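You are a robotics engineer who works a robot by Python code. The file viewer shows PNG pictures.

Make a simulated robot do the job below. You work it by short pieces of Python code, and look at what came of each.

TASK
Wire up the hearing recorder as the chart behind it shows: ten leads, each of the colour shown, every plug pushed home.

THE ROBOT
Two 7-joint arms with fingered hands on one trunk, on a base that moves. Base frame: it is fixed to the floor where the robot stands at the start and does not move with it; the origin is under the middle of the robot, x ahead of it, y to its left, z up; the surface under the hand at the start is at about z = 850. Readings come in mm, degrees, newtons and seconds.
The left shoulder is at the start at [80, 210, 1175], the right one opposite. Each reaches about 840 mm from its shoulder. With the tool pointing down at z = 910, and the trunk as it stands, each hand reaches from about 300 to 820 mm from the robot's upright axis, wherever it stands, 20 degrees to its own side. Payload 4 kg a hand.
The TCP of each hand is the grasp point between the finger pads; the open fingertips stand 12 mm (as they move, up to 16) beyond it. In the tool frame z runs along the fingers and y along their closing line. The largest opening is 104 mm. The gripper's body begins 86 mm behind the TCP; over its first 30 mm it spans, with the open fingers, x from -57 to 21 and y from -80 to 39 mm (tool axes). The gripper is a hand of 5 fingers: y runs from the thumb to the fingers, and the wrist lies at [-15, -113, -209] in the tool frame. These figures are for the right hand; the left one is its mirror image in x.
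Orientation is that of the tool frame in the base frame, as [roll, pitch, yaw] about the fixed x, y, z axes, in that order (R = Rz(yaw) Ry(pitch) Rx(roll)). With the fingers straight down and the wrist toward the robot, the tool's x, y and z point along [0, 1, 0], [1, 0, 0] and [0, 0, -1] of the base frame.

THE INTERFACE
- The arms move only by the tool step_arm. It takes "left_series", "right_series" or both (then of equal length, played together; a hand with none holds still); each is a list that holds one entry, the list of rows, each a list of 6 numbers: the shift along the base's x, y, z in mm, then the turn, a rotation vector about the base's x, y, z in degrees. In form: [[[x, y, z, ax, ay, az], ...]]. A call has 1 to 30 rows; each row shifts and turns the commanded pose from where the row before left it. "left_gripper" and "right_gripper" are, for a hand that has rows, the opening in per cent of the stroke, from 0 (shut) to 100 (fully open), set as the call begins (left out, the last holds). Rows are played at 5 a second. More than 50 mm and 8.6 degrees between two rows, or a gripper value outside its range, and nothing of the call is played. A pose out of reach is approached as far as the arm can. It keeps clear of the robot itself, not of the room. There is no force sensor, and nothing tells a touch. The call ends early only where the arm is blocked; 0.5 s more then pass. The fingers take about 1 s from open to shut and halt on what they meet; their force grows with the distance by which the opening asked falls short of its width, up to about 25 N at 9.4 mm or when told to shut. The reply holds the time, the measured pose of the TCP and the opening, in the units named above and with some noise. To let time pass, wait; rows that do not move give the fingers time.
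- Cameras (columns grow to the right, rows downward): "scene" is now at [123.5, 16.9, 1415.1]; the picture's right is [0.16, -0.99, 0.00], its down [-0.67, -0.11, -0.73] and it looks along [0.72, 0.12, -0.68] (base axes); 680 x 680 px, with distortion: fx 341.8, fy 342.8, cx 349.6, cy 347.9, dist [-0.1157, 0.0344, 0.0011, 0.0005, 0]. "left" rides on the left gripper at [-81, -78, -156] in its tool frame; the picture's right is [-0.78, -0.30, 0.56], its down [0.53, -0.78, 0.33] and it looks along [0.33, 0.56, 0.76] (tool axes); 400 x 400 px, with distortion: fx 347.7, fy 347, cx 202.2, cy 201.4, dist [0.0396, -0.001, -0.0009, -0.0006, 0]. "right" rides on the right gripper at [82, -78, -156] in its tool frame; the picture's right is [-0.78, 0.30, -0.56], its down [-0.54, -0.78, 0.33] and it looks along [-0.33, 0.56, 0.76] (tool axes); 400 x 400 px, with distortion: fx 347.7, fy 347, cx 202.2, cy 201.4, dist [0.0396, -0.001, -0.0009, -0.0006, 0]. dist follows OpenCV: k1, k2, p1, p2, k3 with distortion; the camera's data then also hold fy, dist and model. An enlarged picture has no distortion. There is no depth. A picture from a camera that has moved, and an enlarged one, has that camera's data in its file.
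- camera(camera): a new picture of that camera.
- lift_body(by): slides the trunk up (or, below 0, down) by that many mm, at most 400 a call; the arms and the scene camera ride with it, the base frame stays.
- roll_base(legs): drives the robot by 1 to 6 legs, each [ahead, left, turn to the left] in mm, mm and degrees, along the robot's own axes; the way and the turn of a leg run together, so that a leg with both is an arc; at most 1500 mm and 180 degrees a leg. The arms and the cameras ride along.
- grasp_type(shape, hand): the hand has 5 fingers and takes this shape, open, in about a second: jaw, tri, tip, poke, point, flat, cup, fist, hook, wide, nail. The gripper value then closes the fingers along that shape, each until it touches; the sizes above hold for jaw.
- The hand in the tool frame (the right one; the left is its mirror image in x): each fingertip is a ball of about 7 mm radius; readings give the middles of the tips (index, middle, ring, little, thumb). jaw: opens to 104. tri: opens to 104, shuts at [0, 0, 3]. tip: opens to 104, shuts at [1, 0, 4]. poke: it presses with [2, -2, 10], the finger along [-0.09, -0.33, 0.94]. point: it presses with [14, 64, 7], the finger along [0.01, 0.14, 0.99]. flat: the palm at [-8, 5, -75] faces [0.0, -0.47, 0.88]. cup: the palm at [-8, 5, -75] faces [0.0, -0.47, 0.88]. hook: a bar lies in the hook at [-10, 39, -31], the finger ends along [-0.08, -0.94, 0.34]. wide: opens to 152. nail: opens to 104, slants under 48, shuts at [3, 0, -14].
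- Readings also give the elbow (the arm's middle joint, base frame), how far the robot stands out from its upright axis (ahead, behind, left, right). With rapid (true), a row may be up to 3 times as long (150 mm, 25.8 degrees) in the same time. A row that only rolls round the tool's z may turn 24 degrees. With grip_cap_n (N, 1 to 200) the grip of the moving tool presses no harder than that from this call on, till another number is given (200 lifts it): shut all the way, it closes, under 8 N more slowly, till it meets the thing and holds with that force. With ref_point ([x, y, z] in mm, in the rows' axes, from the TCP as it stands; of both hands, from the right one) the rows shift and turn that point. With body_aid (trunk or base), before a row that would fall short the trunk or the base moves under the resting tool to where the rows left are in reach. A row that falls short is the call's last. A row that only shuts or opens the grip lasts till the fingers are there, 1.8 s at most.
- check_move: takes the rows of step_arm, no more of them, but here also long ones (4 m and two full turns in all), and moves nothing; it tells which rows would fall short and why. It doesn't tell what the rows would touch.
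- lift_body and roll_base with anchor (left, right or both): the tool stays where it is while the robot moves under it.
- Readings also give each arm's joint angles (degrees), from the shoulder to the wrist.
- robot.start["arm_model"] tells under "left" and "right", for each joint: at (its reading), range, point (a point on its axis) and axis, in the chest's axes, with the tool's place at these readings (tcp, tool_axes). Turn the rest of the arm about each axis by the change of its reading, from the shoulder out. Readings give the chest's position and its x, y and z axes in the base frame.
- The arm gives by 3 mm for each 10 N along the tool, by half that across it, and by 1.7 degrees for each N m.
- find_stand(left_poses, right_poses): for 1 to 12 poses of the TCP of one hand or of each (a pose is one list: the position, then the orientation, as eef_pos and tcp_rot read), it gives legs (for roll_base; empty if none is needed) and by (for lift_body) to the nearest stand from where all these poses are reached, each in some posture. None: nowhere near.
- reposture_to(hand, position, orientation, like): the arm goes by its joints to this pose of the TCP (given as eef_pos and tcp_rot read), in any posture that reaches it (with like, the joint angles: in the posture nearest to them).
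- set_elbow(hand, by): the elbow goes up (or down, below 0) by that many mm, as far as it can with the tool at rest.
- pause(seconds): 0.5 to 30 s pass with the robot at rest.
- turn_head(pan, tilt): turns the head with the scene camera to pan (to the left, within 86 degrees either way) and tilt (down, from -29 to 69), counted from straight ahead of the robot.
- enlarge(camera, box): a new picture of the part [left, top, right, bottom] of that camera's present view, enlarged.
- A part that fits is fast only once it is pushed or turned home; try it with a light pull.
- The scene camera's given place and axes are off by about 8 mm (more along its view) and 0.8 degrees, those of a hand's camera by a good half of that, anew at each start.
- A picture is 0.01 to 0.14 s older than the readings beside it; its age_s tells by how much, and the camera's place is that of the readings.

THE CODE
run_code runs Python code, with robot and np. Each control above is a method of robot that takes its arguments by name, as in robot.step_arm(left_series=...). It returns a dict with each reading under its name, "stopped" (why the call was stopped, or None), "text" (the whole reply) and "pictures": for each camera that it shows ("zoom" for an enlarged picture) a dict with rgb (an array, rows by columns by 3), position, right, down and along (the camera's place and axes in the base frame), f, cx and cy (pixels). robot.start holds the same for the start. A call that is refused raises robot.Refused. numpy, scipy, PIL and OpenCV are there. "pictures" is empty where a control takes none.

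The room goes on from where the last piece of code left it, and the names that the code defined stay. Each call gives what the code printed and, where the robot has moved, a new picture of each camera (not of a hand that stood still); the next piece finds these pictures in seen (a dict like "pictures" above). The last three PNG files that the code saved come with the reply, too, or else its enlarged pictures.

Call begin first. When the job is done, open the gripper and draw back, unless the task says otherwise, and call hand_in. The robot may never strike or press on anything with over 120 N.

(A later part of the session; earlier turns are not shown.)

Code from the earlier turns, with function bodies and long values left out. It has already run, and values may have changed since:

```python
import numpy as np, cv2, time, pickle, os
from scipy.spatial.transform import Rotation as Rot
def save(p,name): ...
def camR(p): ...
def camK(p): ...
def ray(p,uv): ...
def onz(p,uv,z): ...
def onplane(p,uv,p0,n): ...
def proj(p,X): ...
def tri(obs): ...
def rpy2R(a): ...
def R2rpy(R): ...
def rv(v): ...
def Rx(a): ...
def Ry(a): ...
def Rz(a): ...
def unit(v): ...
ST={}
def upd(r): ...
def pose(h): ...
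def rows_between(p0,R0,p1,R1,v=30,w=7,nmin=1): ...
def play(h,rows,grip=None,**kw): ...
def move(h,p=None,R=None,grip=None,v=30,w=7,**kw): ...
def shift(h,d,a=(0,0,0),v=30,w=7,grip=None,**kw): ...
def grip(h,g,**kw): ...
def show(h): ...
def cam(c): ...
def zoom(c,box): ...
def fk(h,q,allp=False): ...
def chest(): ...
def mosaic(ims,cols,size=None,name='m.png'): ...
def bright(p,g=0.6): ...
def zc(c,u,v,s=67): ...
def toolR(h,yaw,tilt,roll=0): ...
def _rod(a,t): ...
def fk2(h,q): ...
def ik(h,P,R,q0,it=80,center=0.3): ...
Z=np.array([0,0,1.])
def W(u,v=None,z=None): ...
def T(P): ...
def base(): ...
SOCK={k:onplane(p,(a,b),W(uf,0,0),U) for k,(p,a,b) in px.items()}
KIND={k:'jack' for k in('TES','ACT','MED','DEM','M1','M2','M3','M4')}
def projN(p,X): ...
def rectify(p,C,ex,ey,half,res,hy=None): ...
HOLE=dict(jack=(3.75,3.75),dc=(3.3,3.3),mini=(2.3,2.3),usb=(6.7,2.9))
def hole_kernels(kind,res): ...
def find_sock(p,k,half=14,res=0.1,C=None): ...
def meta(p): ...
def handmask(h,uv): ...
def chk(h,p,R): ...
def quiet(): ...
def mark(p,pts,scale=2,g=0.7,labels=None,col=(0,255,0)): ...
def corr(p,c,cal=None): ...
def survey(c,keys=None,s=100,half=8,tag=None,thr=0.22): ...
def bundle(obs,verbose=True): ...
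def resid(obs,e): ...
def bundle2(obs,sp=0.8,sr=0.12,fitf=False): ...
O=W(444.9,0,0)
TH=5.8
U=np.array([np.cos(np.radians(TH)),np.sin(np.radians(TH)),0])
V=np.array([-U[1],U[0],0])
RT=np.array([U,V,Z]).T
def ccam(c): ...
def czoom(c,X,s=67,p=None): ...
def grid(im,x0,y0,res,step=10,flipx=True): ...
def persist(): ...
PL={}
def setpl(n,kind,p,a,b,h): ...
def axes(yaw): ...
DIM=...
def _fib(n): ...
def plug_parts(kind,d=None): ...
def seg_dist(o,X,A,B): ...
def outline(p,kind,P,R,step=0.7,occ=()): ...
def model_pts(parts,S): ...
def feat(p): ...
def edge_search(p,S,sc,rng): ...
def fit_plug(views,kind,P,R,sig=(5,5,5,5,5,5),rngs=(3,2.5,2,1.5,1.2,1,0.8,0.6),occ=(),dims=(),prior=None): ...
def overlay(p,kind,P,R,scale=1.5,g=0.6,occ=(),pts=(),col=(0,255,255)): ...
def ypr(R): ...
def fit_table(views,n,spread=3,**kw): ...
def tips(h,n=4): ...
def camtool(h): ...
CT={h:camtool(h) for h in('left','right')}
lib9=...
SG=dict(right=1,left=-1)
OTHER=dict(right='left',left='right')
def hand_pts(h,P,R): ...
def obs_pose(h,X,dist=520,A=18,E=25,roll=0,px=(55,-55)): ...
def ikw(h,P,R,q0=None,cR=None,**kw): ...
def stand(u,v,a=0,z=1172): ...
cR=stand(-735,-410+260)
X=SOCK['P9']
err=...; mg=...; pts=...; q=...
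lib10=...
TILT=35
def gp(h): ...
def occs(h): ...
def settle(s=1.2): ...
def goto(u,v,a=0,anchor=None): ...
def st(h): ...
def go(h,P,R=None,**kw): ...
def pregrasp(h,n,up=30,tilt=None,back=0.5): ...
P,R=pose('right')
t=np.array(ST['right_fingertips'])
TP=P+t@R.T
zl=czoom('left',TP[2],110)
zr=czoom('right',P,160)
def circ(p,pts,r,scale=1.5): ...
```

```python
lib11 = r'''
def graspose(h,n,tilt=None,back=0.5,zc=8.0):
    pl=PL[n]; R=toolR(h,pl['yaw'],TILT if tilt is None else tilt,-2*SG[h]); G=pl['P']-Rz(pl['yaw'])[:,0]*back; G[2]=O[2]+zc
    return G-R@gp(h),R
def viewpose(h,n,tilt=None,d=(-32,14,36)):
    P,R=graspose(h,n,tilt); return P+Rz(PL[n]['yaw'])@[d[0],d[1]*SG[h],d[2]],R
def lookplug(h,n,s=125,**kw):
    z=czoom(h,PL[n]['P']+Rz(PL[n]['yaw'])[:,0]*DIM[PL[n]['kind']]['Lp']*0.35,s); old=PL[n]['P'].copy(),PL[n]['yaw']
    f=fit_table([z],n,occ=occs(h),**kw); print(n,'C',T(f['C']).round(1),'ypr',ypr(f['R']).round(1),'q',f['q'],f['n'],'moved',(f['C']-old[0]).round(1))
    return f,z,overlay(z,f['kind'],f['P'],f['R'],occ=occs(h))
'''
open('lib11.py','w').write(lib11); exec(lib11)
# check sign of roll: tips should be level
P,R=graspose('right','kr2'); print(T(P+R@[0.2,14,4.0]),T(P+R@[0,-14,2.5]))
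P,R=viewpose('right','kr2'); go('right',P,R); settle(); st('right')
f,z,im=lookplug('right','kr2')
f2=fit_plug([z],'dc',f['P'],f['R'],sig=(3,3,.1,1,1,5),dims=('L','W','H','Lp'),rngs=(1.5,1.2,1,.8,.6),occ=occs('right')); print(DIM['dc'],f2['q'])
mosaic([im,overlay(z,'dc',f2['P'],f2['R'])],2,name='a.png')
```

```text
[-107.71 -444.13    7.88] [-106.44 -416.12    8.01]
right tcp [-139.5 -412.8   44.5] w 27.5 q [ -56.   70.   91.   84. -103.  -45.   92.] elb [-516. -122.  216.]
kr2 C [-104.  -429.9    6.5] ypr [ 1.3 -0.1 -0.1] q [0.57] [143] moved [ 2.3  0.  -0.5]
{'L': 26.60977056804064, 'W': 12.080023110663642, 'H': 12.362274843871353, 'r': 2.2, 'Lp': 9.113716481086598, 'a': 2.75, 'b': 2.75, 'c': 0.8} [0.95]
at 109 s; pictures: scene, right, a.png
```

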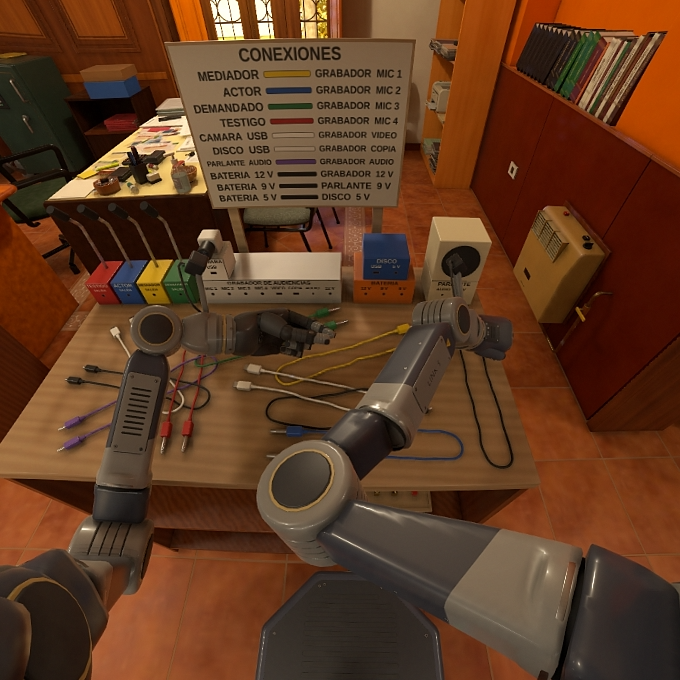

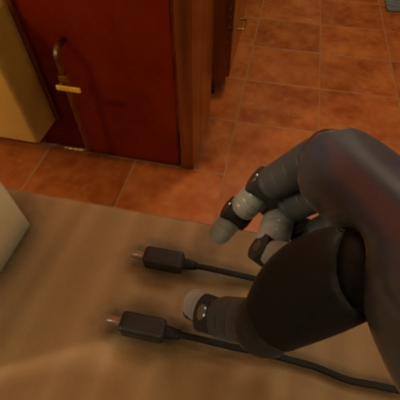

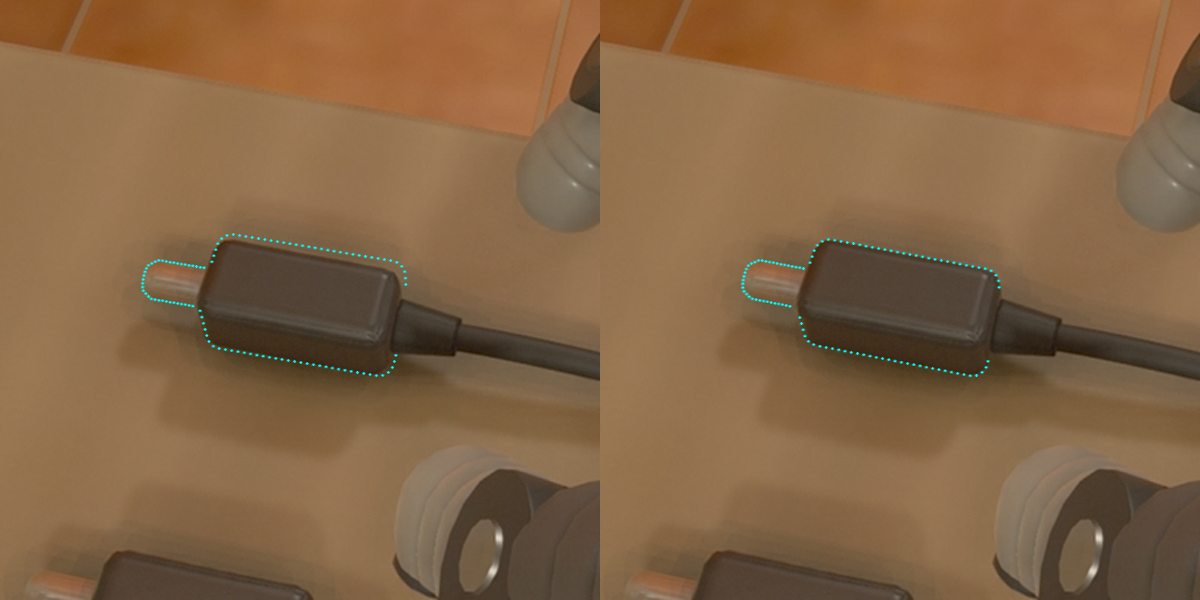

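```python
DIM['dc'].update(L=26.7,W=12.2,H=12.2,Lp=9.3)
f=fit_table([z],'kr2',occ=occs('right')); print(T(f['C']),ypr(f['R']),f['q'])
P,R=graspose('right','kr2')
go('right',P+[0,0,20],R,v=20); go('right',P+[0,0,2.5],R,v=8); settle(); st('right'); print('err',pose('right')[0]-P)
def tipsW(h):
    P,R=pose(h); return P+np.array(ST[h+'_fingertips'])@R.T
print(T(tipsW('right'))[[0,4]])
zr=czoom('right',PL['kr2']['P'],125); zl=czoom('left',PL['kr2']['P'],67)
mosaic([overlay(zr,'dc',f['P'],f['R']),circ(zl,tipsW('right')[[0,4]],7)],2,name='a.png')
```

```text
[-103.5  -429.58    6.08] [-0.27 -0.21 -0.04] [0.96]
right tcp [-106.3 -430.3   15.4] w 27.5 q [-49.  68.  93.  77. -98. -38.  87.] elb [-491. -143.  208.]
err [-0.16 -0.38  4.85]
[[-104.5  -452.33   12.49]
 [-104.79 -407.01   12.7 ]]
at 112 s; pictures: scene, right, a.png
```

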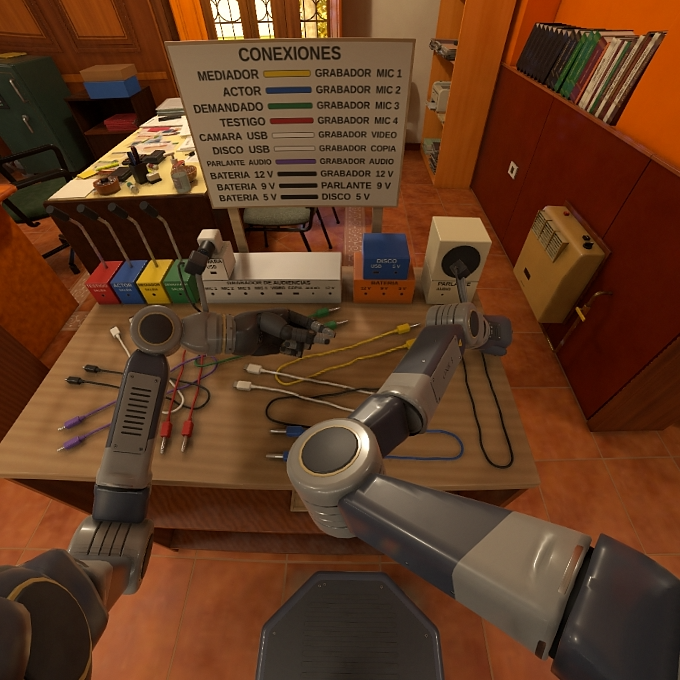

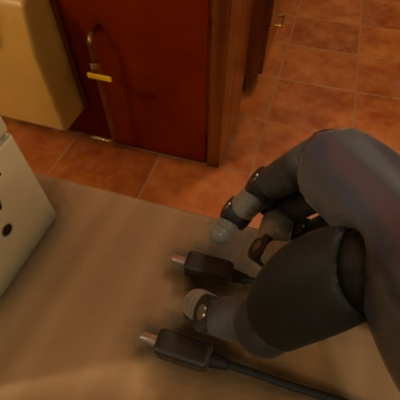

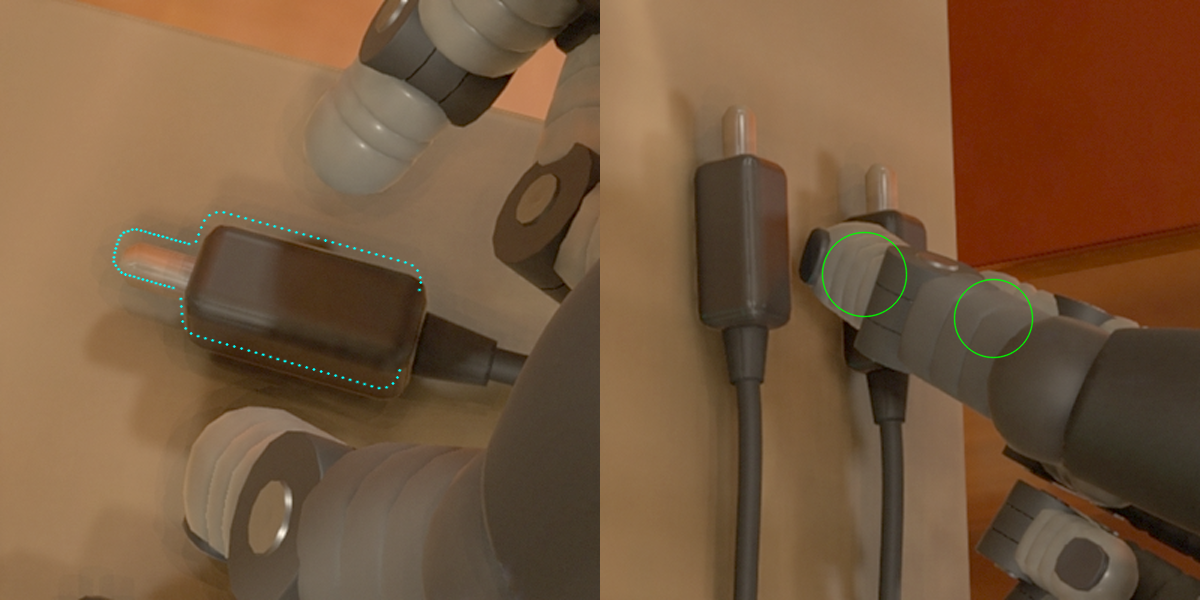

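```python
out=[]
for i in range(3):
    shift('right',[0,0,-1.5]); settle(); t=tips('right',3); P_,R_=pose('right')
    print(T(P_),t[0],t[4],T(P_+t[[0,4]]@R_.T)[:,2])
    zl=czoom('left',PL['kr2']['P'],67); out.append(circ(zl,P_+t[[0,4]]@R_.T,7,1.2))
mosaic(out,3,name='a.png')
```

```text
[-106.27 -430.64   14.9 ] [-0.5 21.9  4. ] [  0.1 -23.4   2.5] [11.99 12.2 ]
[-106.64 -429.3    12.  ] [-0.5 21.9  4. ] [  0.1 -23.4   2.5] [9.09 9.3 ]
[-106.75 -430.39   11.1 ] [-0.5 21.9  4. ] [  0.1 -23.4   2.5] [8.19 8.4 ]
at 122 s; pictures: scene, right, a.png
```

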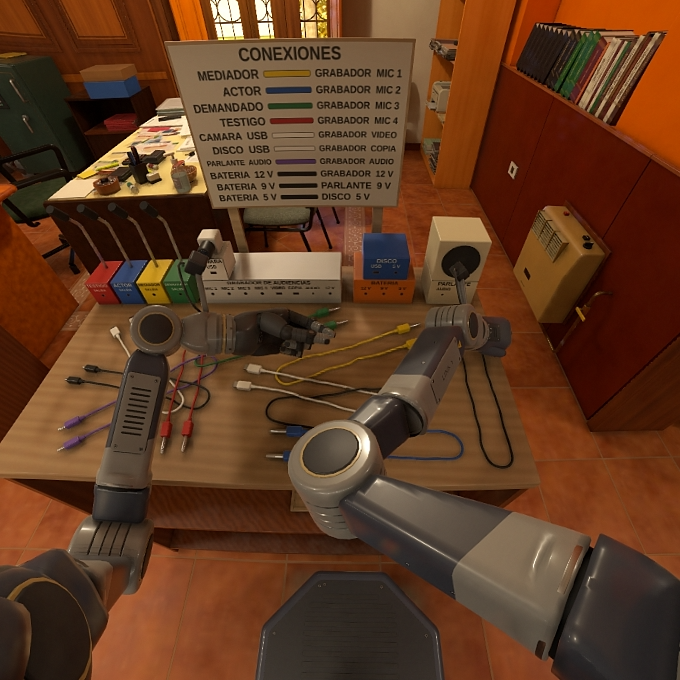

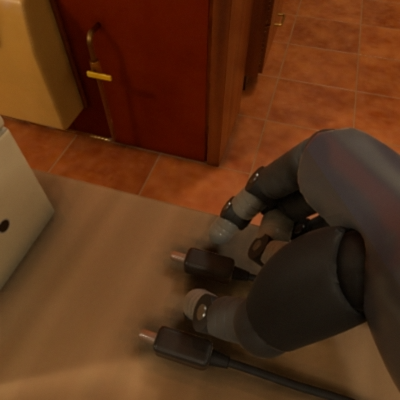

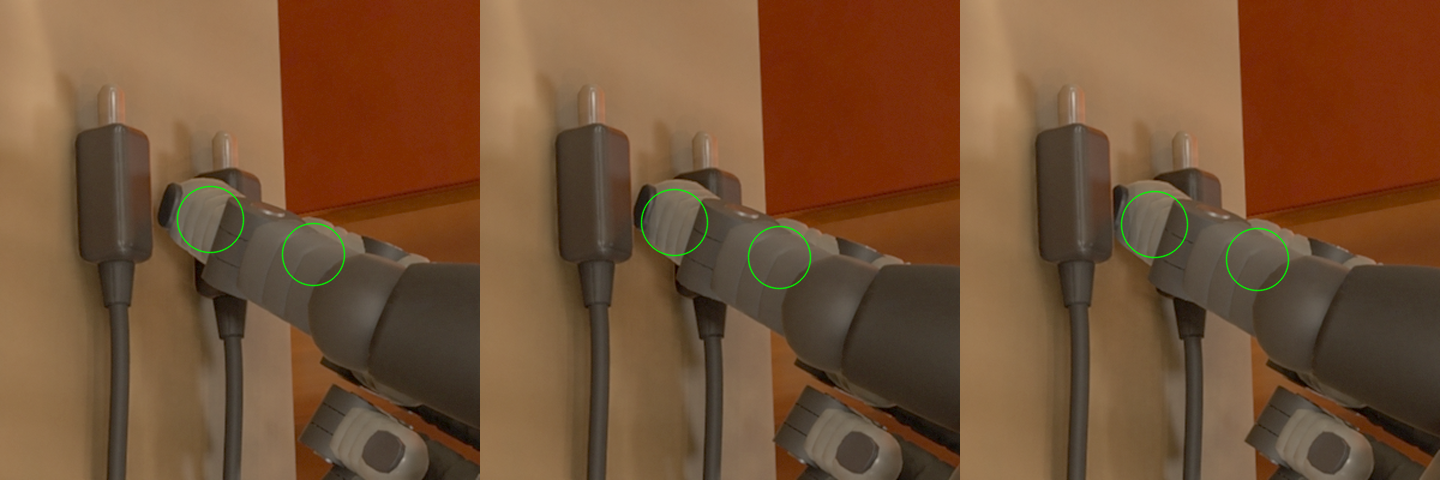

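```python
def track(a,b,box):
    x0,y0,x1,y1=box; A=cv2.cvtColor(a['rgb'],cv2.COLOR_RGB2GRAY).astype(np.float32); B=cv2.cvtColor(b['rgb'],cv2.COLOR_RGB2GRAY).astype(np.float32)
    m=cv2.matchTemplate(B,A[y0:y1,x0:x1],cv2.TM_CCOEFF_NORMED); j,i=np.unravel_index(m.argmax(),m.shape)
    sp=lambda a,b,c:0.5*(a-c)/(a-2*b+c)
    return np.array([i+sp(*m[j,i-1:i+2])-x0,j+sp(*m[j-1:j+2,i])-y0])
uvl=proj(ccam('left'),PL['kr2']['P']); uvr=proj(ccam('right'),PL['kr2']['P'])
def snap(): return corr(zc('left',*uvl,67),'left'),corr(zc('right',*uvr,125),'right')
a0,b0=snap(); P0,R0=pose('right')
def rep(tag):
    a,b=snap(); P_,R_=pose('right')
    dl=(track(a0,a,(290,345,345,385))-track(a0,a,(55,60,120,200)))/4.0
    dr=track(b0,b,(90,150,230,250))/5.5
    print(tag,'read',(P_-P0)@RT,'left px->mm',dl,'pred',(projN(a,P_)-projN(a,P0))/4.0,'right',dr,'pred',(projN(b,f['C'])-projN(b0,f['C']))/5.5)
for d in (1,1,1,1,1,1,-1,-1,-1,-1):
    shift('right',[0,0,d]); settle(); rep(d)
quiet()
```

```text
1 read [-1.11 -0.09  1.9 ] left px->mm [1.8  0.31] pred [1.67 0.77] right [-0.58  1.1 ] pred [-0.33  0.17]
1 read [-0.74  0.68  2.5 ] left px->mm [2.36 0.18] pred [1.8 0.2] right [-0.47  1.12] pred [-0.89 -0.28]
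1 read [-0.49  0.15  2.7 ] left px->mm [2.94 0.17] pred [2.21 0.02] right [-0.47  1.59] pred [-0.99  0.17]
1 read [-0.7   0.07  5.  ] left px->mm [ 3.91 -0.08] pred [ 4.19 -0.12] right [-0.24  1.68] pred [0.29 0.31]
1 read [-1.37  0.34  5.7 ] left px->mm [ 4.82 -0.24] pred [4.68 0.37] right [-0.24  2.49] pred [0.13 0.75]
1 read [-1.29  0.13  6.2 ] left px->mm [ 5.38 -0.27] pred [5.2  0.25] right [-0.3   2.91] pred [0.14 1.14]
-1 read [-1.29  0.13  6.1 ] left px->mm [ 5.36 -0.32] pred [5.12 0.26] right [-0.3  2.9] pred [0.14 1.14]
-1 read [ 0.18 -0.22  3.5 ] left px->mm [ 4.05 -0.12] pred [ 3.03 -0.67] right [-0.38  2.48] pred [-0.2   2.51]
-1 read [ 0.15 -0.52  2.9 ] left px->mm [ 3.65 -0.04] pred [ 2.67 -0.5 ] right [-0.46  2.48] pred [-0.11  2.5 ]
-1 read [-0.38  0.24  2.6 ] left px->mm [2.33 0.01] pred [ 2.08 -0.08] right [-0.39  1.64] pred [0.58 0.64]
at 139 s; pictures: scene, q.png
```

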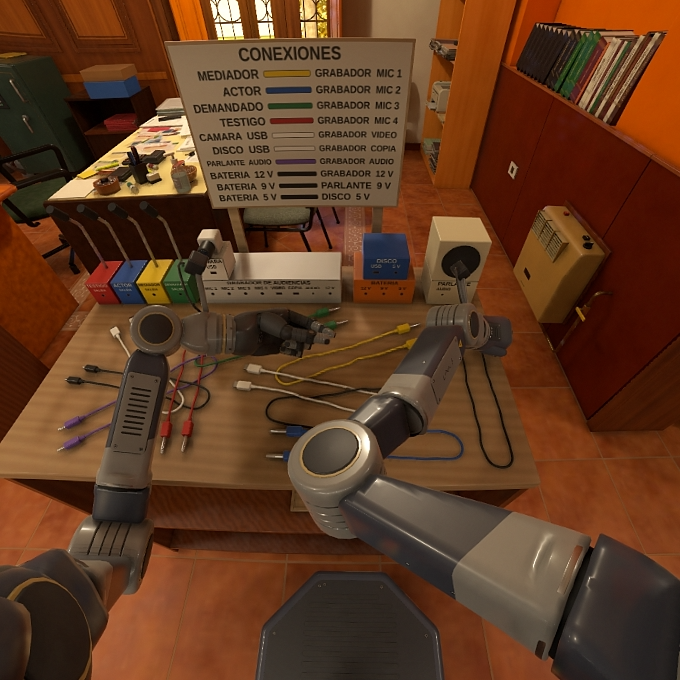

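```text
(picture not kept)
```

```python
lib12 = r'''
CMD={}
def cmd(h):
    if h not in CMD: CMD[h]=pose(h)
    return CMD[h]
def play(h,rows,grip=None,**kw):
    r=None; P,R=cmd(h)
    for i in range(0,len(rows),30):
        a={h+'_series':[rows[i:i+30]]}
        if grip is not None: a[h+'_gripper']=float(grip)
        r=upd(robot.step_arm(**a,**kw))
        for w in rows[i:i+30]: P=P+w[:3]; R=rv(w[3:])@R
        CMD[h]=(P,R)
        if r.get('stopped') or np.linalg.norm(pose(h)[0]-P)>12:
            print('!! resync',h,(pose(h)[0]-P).round(1),r['text'].split('\n')[0][:300]); CMD.pop(h); r['bad']=True; break
    return r
def blend(h,g=0.35):
    P,R=cmd(h); p,r=pose(h); CMD[h]=(P+g*(p-P),Rot.from_rotvec(g*Rot.from_matrix(r@R.T).as_rotvec()).as_matrix()@R)
def move(h,p=None,R=None,grip=None,v=30,w=7,**kw):
    p0,R0=cmd(h)
    return play(h,rows_between(p0,R0,p0 if p is None else p,R0 if R is None else R,v,w),grip,**kw)
def go(h,P,R=None,**kw): return move(h,P,R,**kw)
def path(h,wps,grip=None,**kw):
    p0,R0=cmd(h); rows=[]
    for w in wps:
        P=w[0] if w[0] is not None else p0; R=w[1] if w[1] is not None else R0
        rows+=rows_between(p0,R0,P,R,*(w[2:] or (30,7))); p0,R0=P,R
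    return play(h,rows,grip,**kw)
def settle(s=1.0,bl=None):
    r=upd(robot.pause(seconds=s))
    if bl: blend(bl)
    return r
_goto=goto
def goto(*a,**k):
    r=_goto(*a,**k); settle(0.8); CMD.clear(); return r
'''
open('lib12.py','w').write(lib12); exec(lib12)
CMD['right']=(P0+RT@[-0.5,0.1,2.3],pose('right')[1])
P,R=graspose('right','kr2'); print((P-CMD['right'][0])@RT)
go('right',P,R,v=3); settle()
zl0=czoom('left',PL['kr2']['P'],67)
grip('right',0); settle(); st('right'); print(ST['right_fingertips'])
zr=czoom('right',PL['kr2']['P'],125); zl=czoom('left',PL['kr2']['P'],67)
g=fit_plug([zr],'dc',f['P'],f['R'],sig=(3,3,1,5,5,5),occ=occs('right')); print(T(g['P']),ypr(g['R']),g['q'])
mosaic([overlay(zr,'dc',g['P'],g['R'],occ=occs('right')),overlay(zl0,'dc',f['P'],f['R']),overlay(zl,'dc',g['P'],g['R'],occ=occs('right'))],3,name='a.png')
```

```text
[ 1.11  0.32 -2.85]
right tcp [-104.9 -429.5   11.9] w 5.8 q [-49.  67.  93.  77. -98. -38.  88.] elb [-490. -146.  202.]
[[1.3, 10.0, 3.9], [-8.4, -2.0, -59.1], [-24.6, -6.6, -65.0], [-36.6, -4.8, -69.5], [-0.3, -11.6, 1.6]]
[ -90.66 -428.79    5.84] [-3.19 -0.1  -0.53] [0.53]
at 144 s; pictures: scene, right, a.png
```

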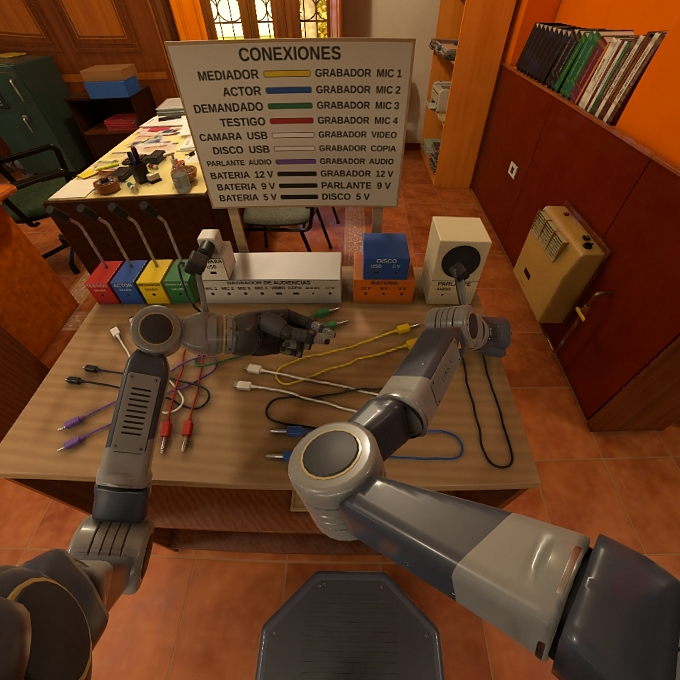

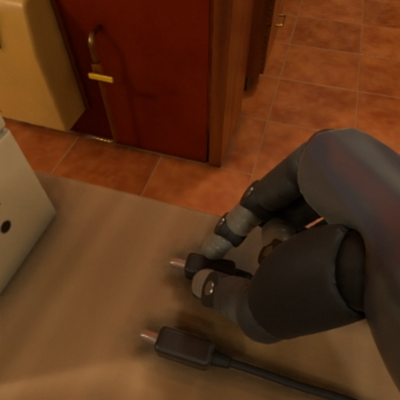

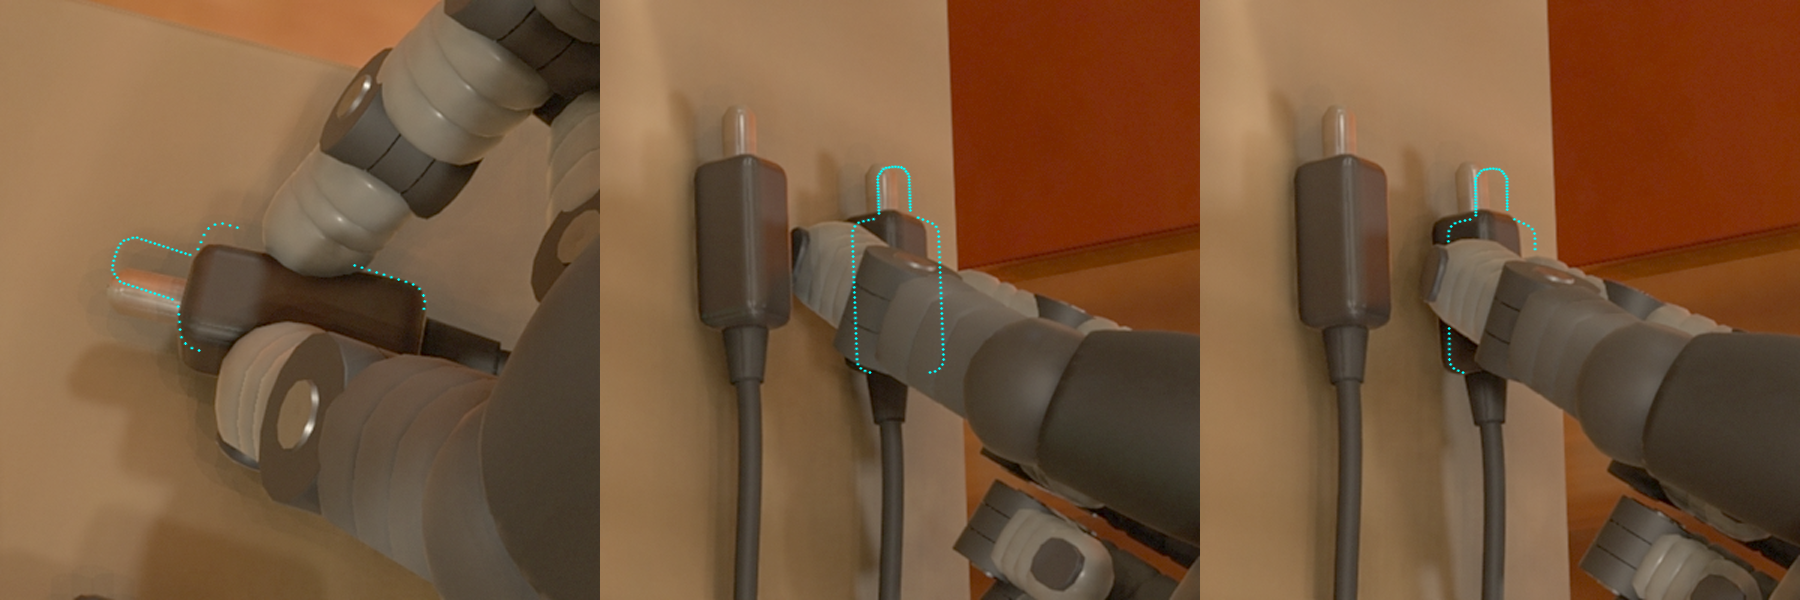

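```python
lib13 = r'''
def multifit(views,kind,P,R,sig,occ,n=10,sp=(2,2,2,3,4,4),seed=0,**kw):
    rng=np.random.default_rng(seed); best=None; cm=np.array([-DIM[kind]['L']/2,0,0])
    for i in range(n):
        x=rng.normal(size=6)*sp*(i>0); R1=R@rv(x[3:]); P1=P+R@(cm+x[:3])-R1@cm
        try: f=fit_plug(views,kind,P1,R1,sig=sig,occ=occ,prior=(P,R),**kw)
        except Exception as e: continue
        f['sc']=f['score']-1.0*np.sum((f['x'][:6]/sig)**2)
        if best is None or f['sc']>best['sc']: best=f
        if min(best['q'])>0.85 and i>=1: break
    return best
HELD={}
def held(h):
    P,R=pose(h); a=HELD[h]; return P+R@a['P'],R@a['R']
def sethold(h,P,R,kind):
    p,r=pose(h); HELD[h]=dict(P=r.T@(P-p),R=r.T@R,kind=kind)
def shifted(p,X,uv):
    """move camera p sideways so that X projects to uv"""
    o,v=ray(p,uv); d=X-o; q=dict(p); q['position']=np.array(p['position'])+(d-v*(d@v)); return q
'''
open('lib13.py','w').write(lib13); exec(lib13)
g=multifit([zr],'dc',f['P'],f['R'],(3,3,.7,4,4,6),occs('right')); print(T(g['P']),ypr(g['R']),g['q'])
sethold('right',g['P'],g['R'],'dc')
shift('right',[0,0,24],v=8); settle(); st('right'); print(ST['right_fingertips'])
Ph,Rh=held('right')
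zr=czoom('right',Ph-8*Rh[:,0],110); zl=czoom('left',Ph-8*Rh[:,0],67)
g=multifit([zr],'dc',Ph,Rh,(3,3,2,5,8,6),occs('right')); print(T(g['P']),ypr(g['R']),g['q'])
g2=multifit([zl],'dc',Ph,Rh,(3,1,3,5,8,6),occs('right')); print(T(g2['P']),ypr(g2['R']),g2['q'])
mosaic([overlay(zr,'dc',g['P'],g['R'],occ=occs('right')),overlay(zl,'dc',g2['P'],g2['R'],occ=occs('right'))],2,name='a.png')
print((tipsW('right')[[0,4]]-g['P'])@g['R'])
```

```text
[ -90.96 -427.52    5.58] [-0.71 -1.58 -0.25] [0.6]
right tcp [-106.8 -429.6   34.8] w 5.8 q [-49.  70.  92.  79. -99. -39.  85.] elb [-487. -140.  217.]
[[1.3, 10.0, 3.9], [-8.4, -2.0, -59.1], [-25.7, -4.2, -66.3], [-36.6, -4.8, -69.5], [-0.3, -11.6, 1.6]]
[ -91.53 -426.85   27.92] [ 2.23 -3.79  1.44] [0.94]
[ -89.53 -426.83   27.75] [ 1.88 -0.72 -2.04] [0.72]
[[-12.7  -12.23   4.26]
 [-14.49   9.47   3.83]]
at 146 s; pictures: scene, right, a.png
```

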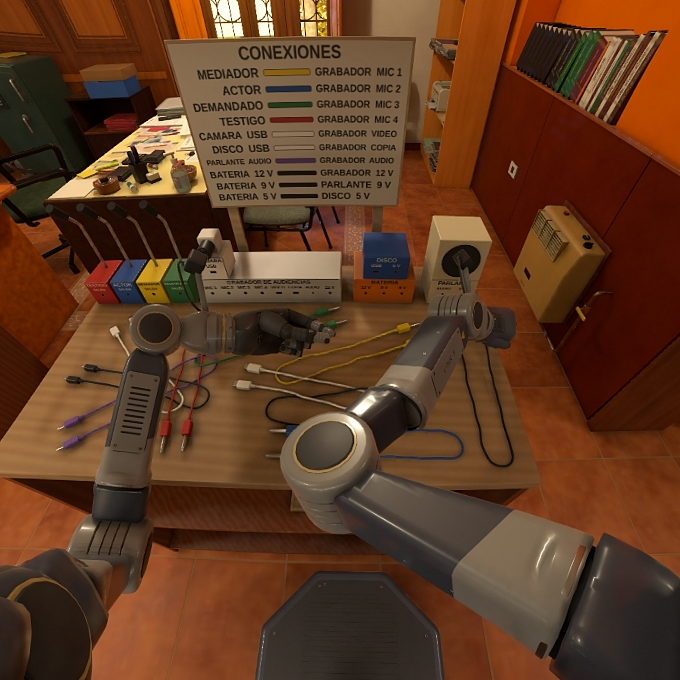

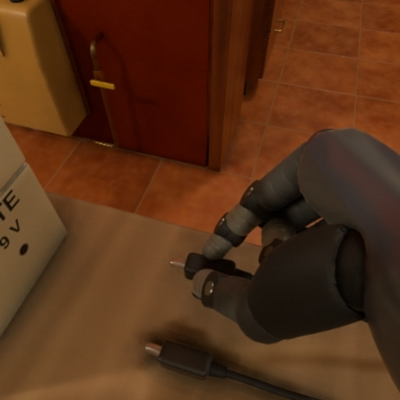

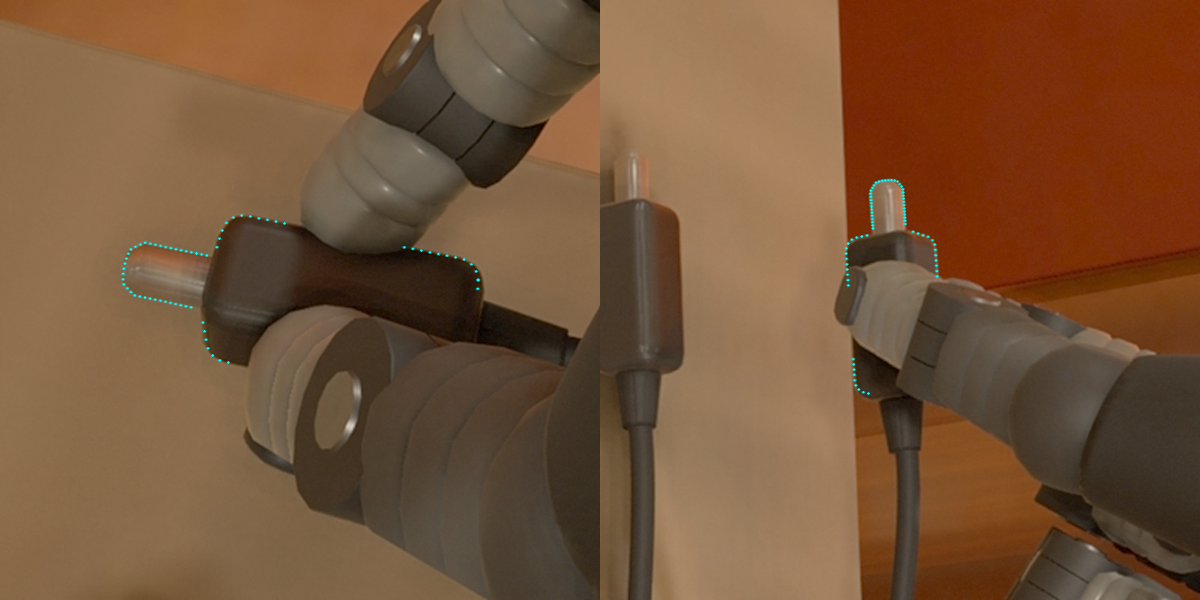

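```python
lib14 = r'''
def plugto(h,Pd,Rd=None,**kw):
    """move so that the held plug's frame comes to Pd,Rd (open loop from HELD)"""
    a=HELD[h]; Rd=RT if Rd is None else Rd; R=Rd@a['R'].T; return Pd-R@a['P'],R
def front(h,k,gap,dz=0): return SOCK[k]-U*(DIM[HELD[h]['kind']]['Lp']+gap)+Z*dz
MEAS={}
def measure(h,k,sig=(2,2,2,3,4,4),n=8,reg=True,sh=115,so=67,prev=False):
    o=OTHER[h]; kind=HELD[h]['kind']; d=DIM[kind]; Ph,Rh=held(h)
    if prev and h in MEAS:
        m=MEAS[h]; dR=cmd(h)[1]@m['cmd'][1].T; Ph=cmd(h)[0]+dR@(m['P']-m['cmd'][0]); Rh=dR@m['R']
    mid=0.5*(SOCK[k]+U*3+Ph-Rh[:,0]*d['L']); vs=[]; info=[]; raw=[]
    if kind=='jack': sh+=30
    for c,s in((h,sh),(o,so)):
        z=czoom(c,mid,s); raw.append(z)
        if reg:
            f=find_sock2(z,k); info.append('%s sock %.2f off %s'%(c,f['score'],f['off'].round(1)))
            if f['score']>0.15: z=shifted(z,SOCK[k],f['uv'])
            else: info.append('NOREG')
        vs.append(z)
    oc=occs(h); dp=vs[0]['position']-raw[0]['position']
    oc=[(A+dp,B+dp,r) for A,B,r in oc]
    g=multifit(vs,kind,Ph+(0 if prev else dp),Rh,sig,oc,n=n)
    tip=g['P']+g['R'][:,0]*d['Lp']; g['tip']=(tip-SOCK[k])@RT; g['cmd']=cmd(h); g['views']=vs; g['oc']=oc; MEAS[h]=g
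    p,r=pose(h); HELD[h].update(P=r.T@(g['P']-dp-p),R=r.T@g['R'])
    print('tip',g['tip'].round(2),'ypr',ypr(g['R']).round(1),'q',g['q'],g['n'],'|',' '.join(info))
    return g
def pics(g,k,sc=1.5): return [overlay(z,g['kind'],g['P'],g['R'],sc,occ=g['oc'],pts=[SOCK[k]]) for z in g['views']]
def find_sock2(p,k,rng=4.5):
    """match the hole's rim in picture space"""
    a,b=HOLE[KIND[k]]; C=SOCK[k]
    if KIND[k]=='usb':
        t=np.linspace(-.85,.85,14); s=np.linspace(-.7,.7,6)
        xy=np.r_[np.c_[t*a,0*t+b],np.c_[t*a,0*t-b],np.c_[0*s+a,s*b],np.c_[0*s-a,s*b]]; tg=np.r_[np.tile([1.,0],(28,1)),np.tile([0,1.],(12,1))]
    else:
        t=np.linspace(0,2*np.pi,40,endpoint=False); xy=np.c_[np.cos(t),np.sin(t)]*(a-0.05); tg=np.c_[-np.sin(t),np.cos(t)]
    f3=lambda w: projN(p,C+w[:,:1]*V+w[:,1:]*Z)
    q=f3(xy); e=f3(xy+tg*0.05)-q; n=np.c_[e[:,1],-e[:,0]]; n/=np.linalg.norm(n,axis=1)[:,None]; c0=projN(p,C); n*=np.sign(((q-c0)*n).sum(1))[:,None]
    sc=p['f']/((C-p['position'])@np.array(p['along'])); m=int(rng*sc)
    g=cv2.GaussianBlur(np.log(p['rgb'].astype(np.float32).mean(2)+10),(0,0),0.9); dx,dy=np.meshgrid(np.arange(-m,m+1),np.arange(-m,m+1)); acc=0
    smp=lambda w: cv2.remap(g,(w[0]+dx).astype(np.float32),(w[1]+dy).astype(np.float32),cv2.INTER_LINEAR,borderMode=cv2.BORDER_REPLICATE)
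    for qi,ni in zip(q,n): acc=acc+np.sqrt(np.clip(smp(qi+1.3*ni)-smp(qi-1.3*ni),0,None))
    acc=(acc/len(q))**2; j,i=np.unravel_index(acc[1:-1,1:-1].argmax(),acc[1:-1,1:-1].shape); j+=1;i+=1
    sp=lambda a,b,c:0.5*(a-c)/(a-2*b+c-1e-9)
    off=np.array([i+sp(*acc[j,i-1:i+2])-m,j+sp(*acc[j-1:j+2,i])-m])
    return dict(uv=c0+off,score=float(acc[j,i]),off=off/sc)
def observe(h,k,dist=520,A=18,E=27,roll=-80):
    o=OTHER[h]; P,R=obs_pose(o,SOCK[k]-15*U,dist,A,E,roll); return go(o,P,R)
'''
open('lib14.py','w').write(lib14); exec(lib14)
sethold('right',g['P'],g['R']@Ry(-1.5),'dc')
observe('right','P9'); st('left')
P,R=plugto('right',front('right','P9',20)); P2,_=plugto('right',front('right','P9',6))
path('right',[(P,R,15,4),(P2,R,5,4)]); settle(); st('right')
g=measure('right','P9'); mosaic(pics(g,'P9'),2,name='a.png')
```

```text
left tcp [-172.9 -121.6  152.8] w 9.1 q [ 31.  43. -39.  77.  87. -72.  55.] elb [-495.  165.   86.]
right tcp [ -30.5 -411.1   35.3] w 6.2 q [ -38.   68.   81.   55. -110.  -47.  107.] elb [-453. -180.  208.]
tip [-6.2   0.7   2.14] ypr [ 1.8  3.8 -0.8] q [0.85 0.7 ] [96, 88] | right sock 0.31 off [-1.2  1.4] left sock 0.45 off [-1.4 -2. ]
at 150 s; pictures: scene, right, left, a.png
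```

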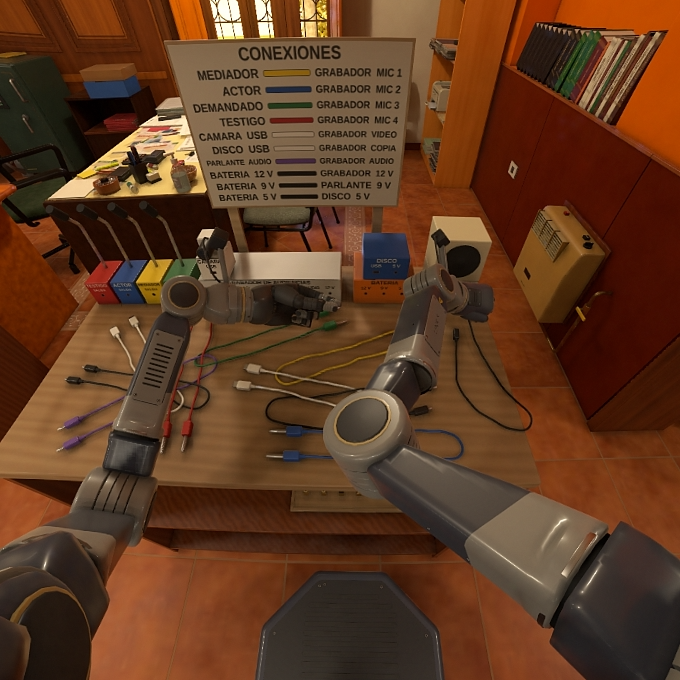

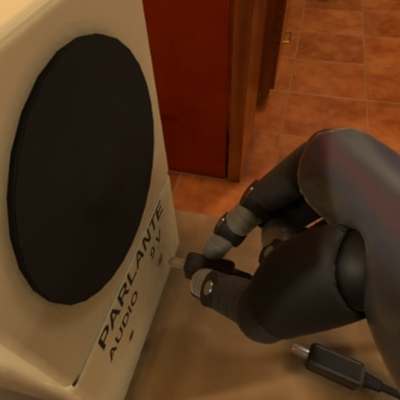

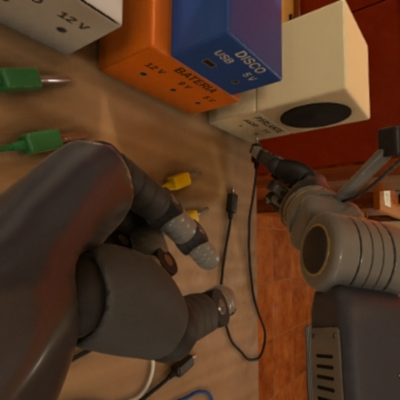

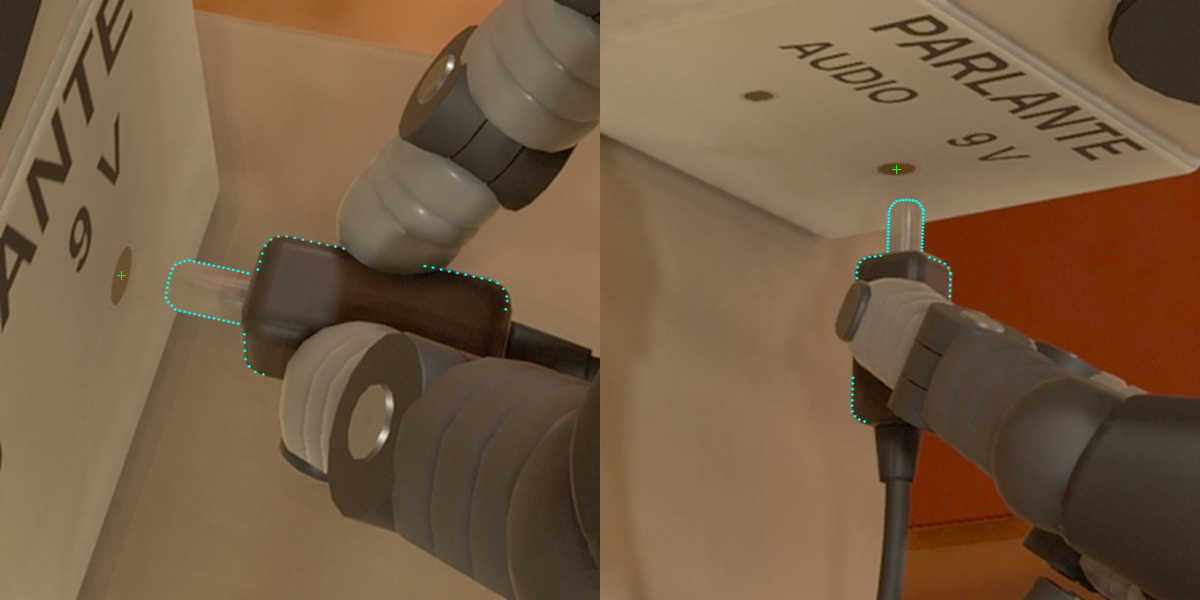

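```python
lib15 = r'''
def correct(h,k,u=-2,ang=True,roll=False,gain=1.0,v=3):
    g=MEAS[h]; P,R=cmd(h); tip=SOCK[k]+RT@g['tip']; y,p,r=ypr(g['R'])
    Rt=RT if roll else RT@Rx(r)
    dR=Rt@g['R'].T if ang else np.eye(3)
    tgt=SOCK[k]+RT@np.array([u,g['tip'][1]*(1-gain),g['tip'][2]*(1-gain)])
    return go(h,tgt+dR@(P-tip),dR@R,v=v,w=2)
'''
open('lib15.py','w').write(lib15); exec(lib15)
correct('right','P9',-3); settle()
g=measure('right','P9',prev=True); a=pics(g,'P9',1.2)
correct('right','P9',-1.5,ang=False); settle()
g=measure('right','P9',prev=True); mosaic(a+pics(g,'P9',1.2),4,name='a.png')
```

```text
tip [-6.78  1.97 -0.51] ypr [-0.1  0.2 -1.8] q [0.86 0.28] [97, 85] | right sock 0.19 off [-4.3 -2.4] left sock 0.46 off [-1.4 -1.9]
tip [-1.01  4.82  0.82] ypr [ 4.   1.3 -2.2] q [0.48 0.38] [93, 85] | right sock 0.24 off [-4.3 -3.7] left sock 0.15 off [-1.3 -2.2]
at 154 s; pictures: scene, right, a.png
```

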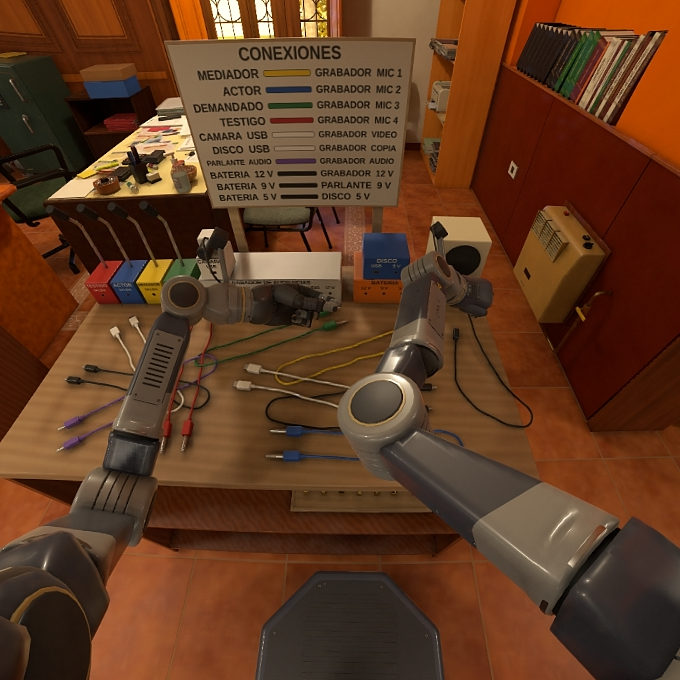

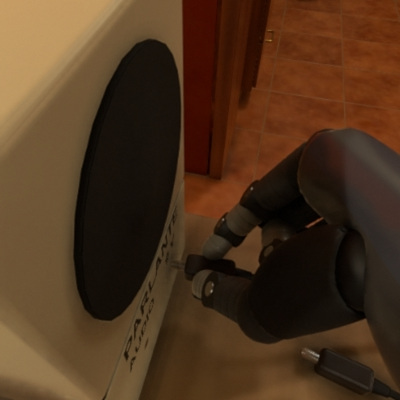

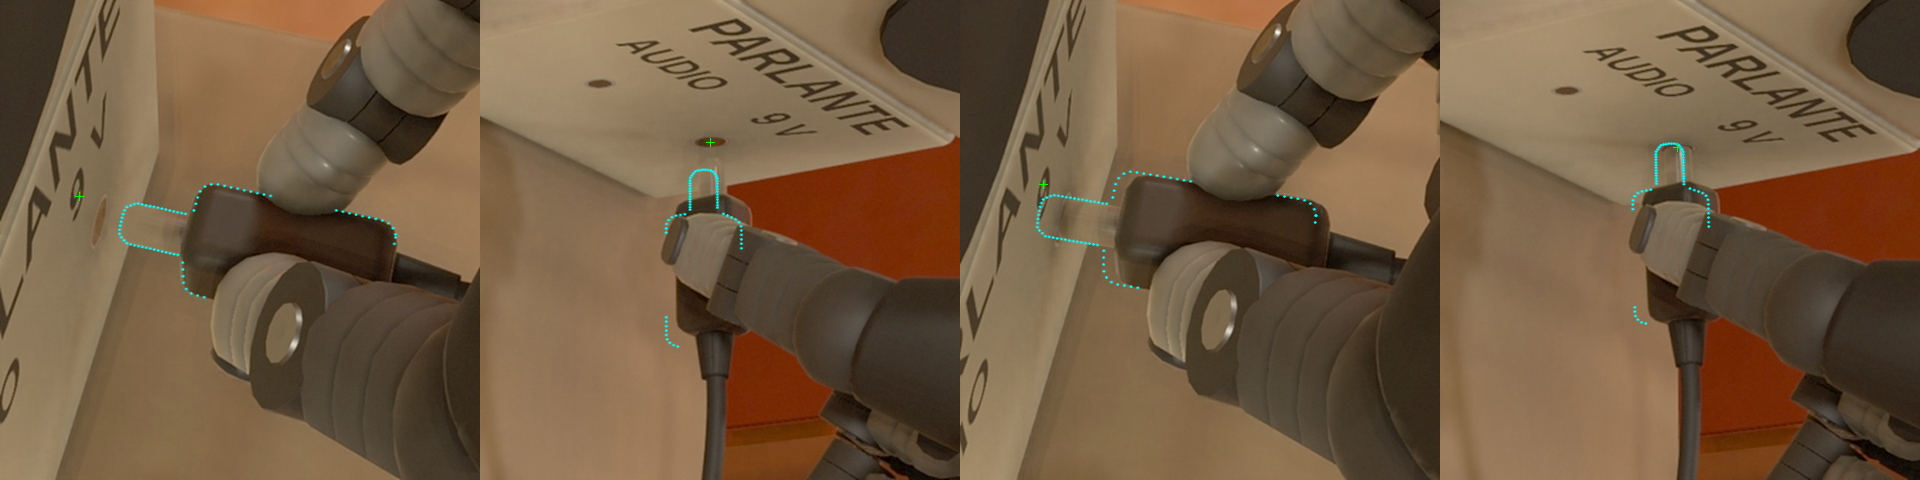

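```python
shift('right',-5*U,v=3); settle()
lib16 = r'''
def find_sock2(p,k,rng=4.5):
    a,b=HOLE[KIND[k]]; C=SOCK[k]; c0=projN(p,C); sc=p['f']/((C-p['position'])@np.array(p['along']))
    J=np.array([projN(p,C+V)-c0,projN(p,C+Z)-c0]).T; Ji=np.linalg.inv(J); n=int((a+2.2)*sc*1.25)
    ss=4; t=(np.arange((2*n+1)*ss)+.5)/ss-.5-n; x,y=np.meshgrid(t,t); w=np.stack([x,y],-1)@Ji.T
    d=np.maximum(abs(w[...,0])-a,abs(w[...,1])-b) if KIND[k]=='usb' else np.hypot(w[...,0],w[...,1])-a
    dn=lambda m: cv2.resize(m.astype(np.float32),(2*n+1,2*n+1),interpolation=cv2.INTER_AREA)
    hole=dn(d<-0.05); ring=dn((d>=-0.05)&(d<0.6)); rr=max(2,int(1.1*sc))
    mask=cv2.dilate((hole+ring>0.3).astype(np.uint8),cv2.getStructuringElement(cv2.MORPH_ELLIPSE,(2*rr+1,2*rr+1))).astype(np.float32)
    hole=cv2.GaussianBlur(hole,(0,0),1.0); ring=cv2.GaussianBlur(ring,(0,0),1.0)
    m=int(rng*sc); g=np.sqrt(p['rgb'].astype(np.float32).mean(2)+2); S=2*(n+m)+1
    patch=cv2.getRectSubPix(g,(S,S),(float(c0[0]),float(c0[1]))); best=None
    for rw in (-0.1,0.3,0.8,1.6):
        acc=np.nan_to_num(cv2.matchTemplate(patch,(rw*ring-hole).astype(np.float32),cv2.TM_CCOEFF_NORMED,mask=mask),nan=0,posinf=0,neginf=0)
        j,i=np.unravel_index(acc[1:-1,1:-1].argmax(),acc[1:-1,1:-1].shape); j+=1;i+=1
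        if best is None or acc[j,i]>best[0]: best=(acc[j,i],acc,j,i)
    s,acc,j,i=best; sp=lambda a,b,c:np.clip(0.5*(a-c)/(a-2*b+c-1e-9),-1,1)
    off=np.array([i+sp(*acc[j,i-1:i+2])-m,j+sp(*acc[j-1:j+2,i])-m])
    return dict(uv=c0+off,score=float(s),off=off/sc)
REG={}
def measure(h,k,sig=(2,2,2,3,4,4),n=8,sh=115,so=67,prev=False,reg=True):
    o=OTHER[h]; kind=HELD[h]['kind']; d=DIM[kind]; Ph,Rh=held(h)
    mid=0.5*(SOCK[k]+U*3+Ph-Rh[:,0]*d['L']); vs=[]; info=[]; raw=[]; ok=True
    if kind=='jack': sh+=30
    for c,s in((h,sh),(o,so)):
        z=czoom(c,mid,s); raw.append(z)
        f=find_sock2(z,k) if reg else dict(score=0,off=np.zeros(2)); info.append('%s %.2f %s'%(c[0],f['score'],f['off'].round(1)))
        if f['score']>0.72: z=shifted(z,SOCK[k],f['uv']); REG[c]=z['position']-raw[-1]['position']
        else: info.append('NOREG'); z=dict(z); z['position']=z['position']+REG.get(c,0); ok=False
        vs.append(z)
    oc=occs(h); dp=vs[0]['position']-raw[0]['position']
    oc=[(A+dp,B+dp,r) for A,B,r in oc]
    g=multifit(vs,kind,Ph+dp,Rh,sig,oc,n=n)
    tip=g['P']+g['R'][:,0]*d['Lp']; g['tip']=(tip-SOCK[k])@RT; g['cmd']=cmd(h); g['views']=vs; g['oc']=oc; MEAS[h]=g
    g['ok']=ok and min(g['q'])>0.55
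    p,r=pose(h)
    if min(g['q'])>0.55: HELD[h].update(P=r.T@(g['P']-dp-p),R=r.T@g['R'])
    print('tip',g['tip'].round(2),'ypr',ypr(g['R']).round(1),'q',g['q'],g['n'],'|',' '.join(info),'' if g['ok'] else 'BAD')
    return g
'''
open('lib16.py','w').write(lib16); exec(lib16)
g=measure('right','P9',sig=(4,4,4,3,5,5),n=20); mosaic(pics(g,'P9'),2,name='a.png')
```

```text
tip [-2.8  -1.05  7.48] ypr [-3.9  3.9 -3. ] q [0.63 0.35] [105, 72] | r 0.68 [-0.1 -0.1] NOREG l 0.94 [-1.4 -1.8] BAD
at 156 s; pictures: scene, right, a.png
```

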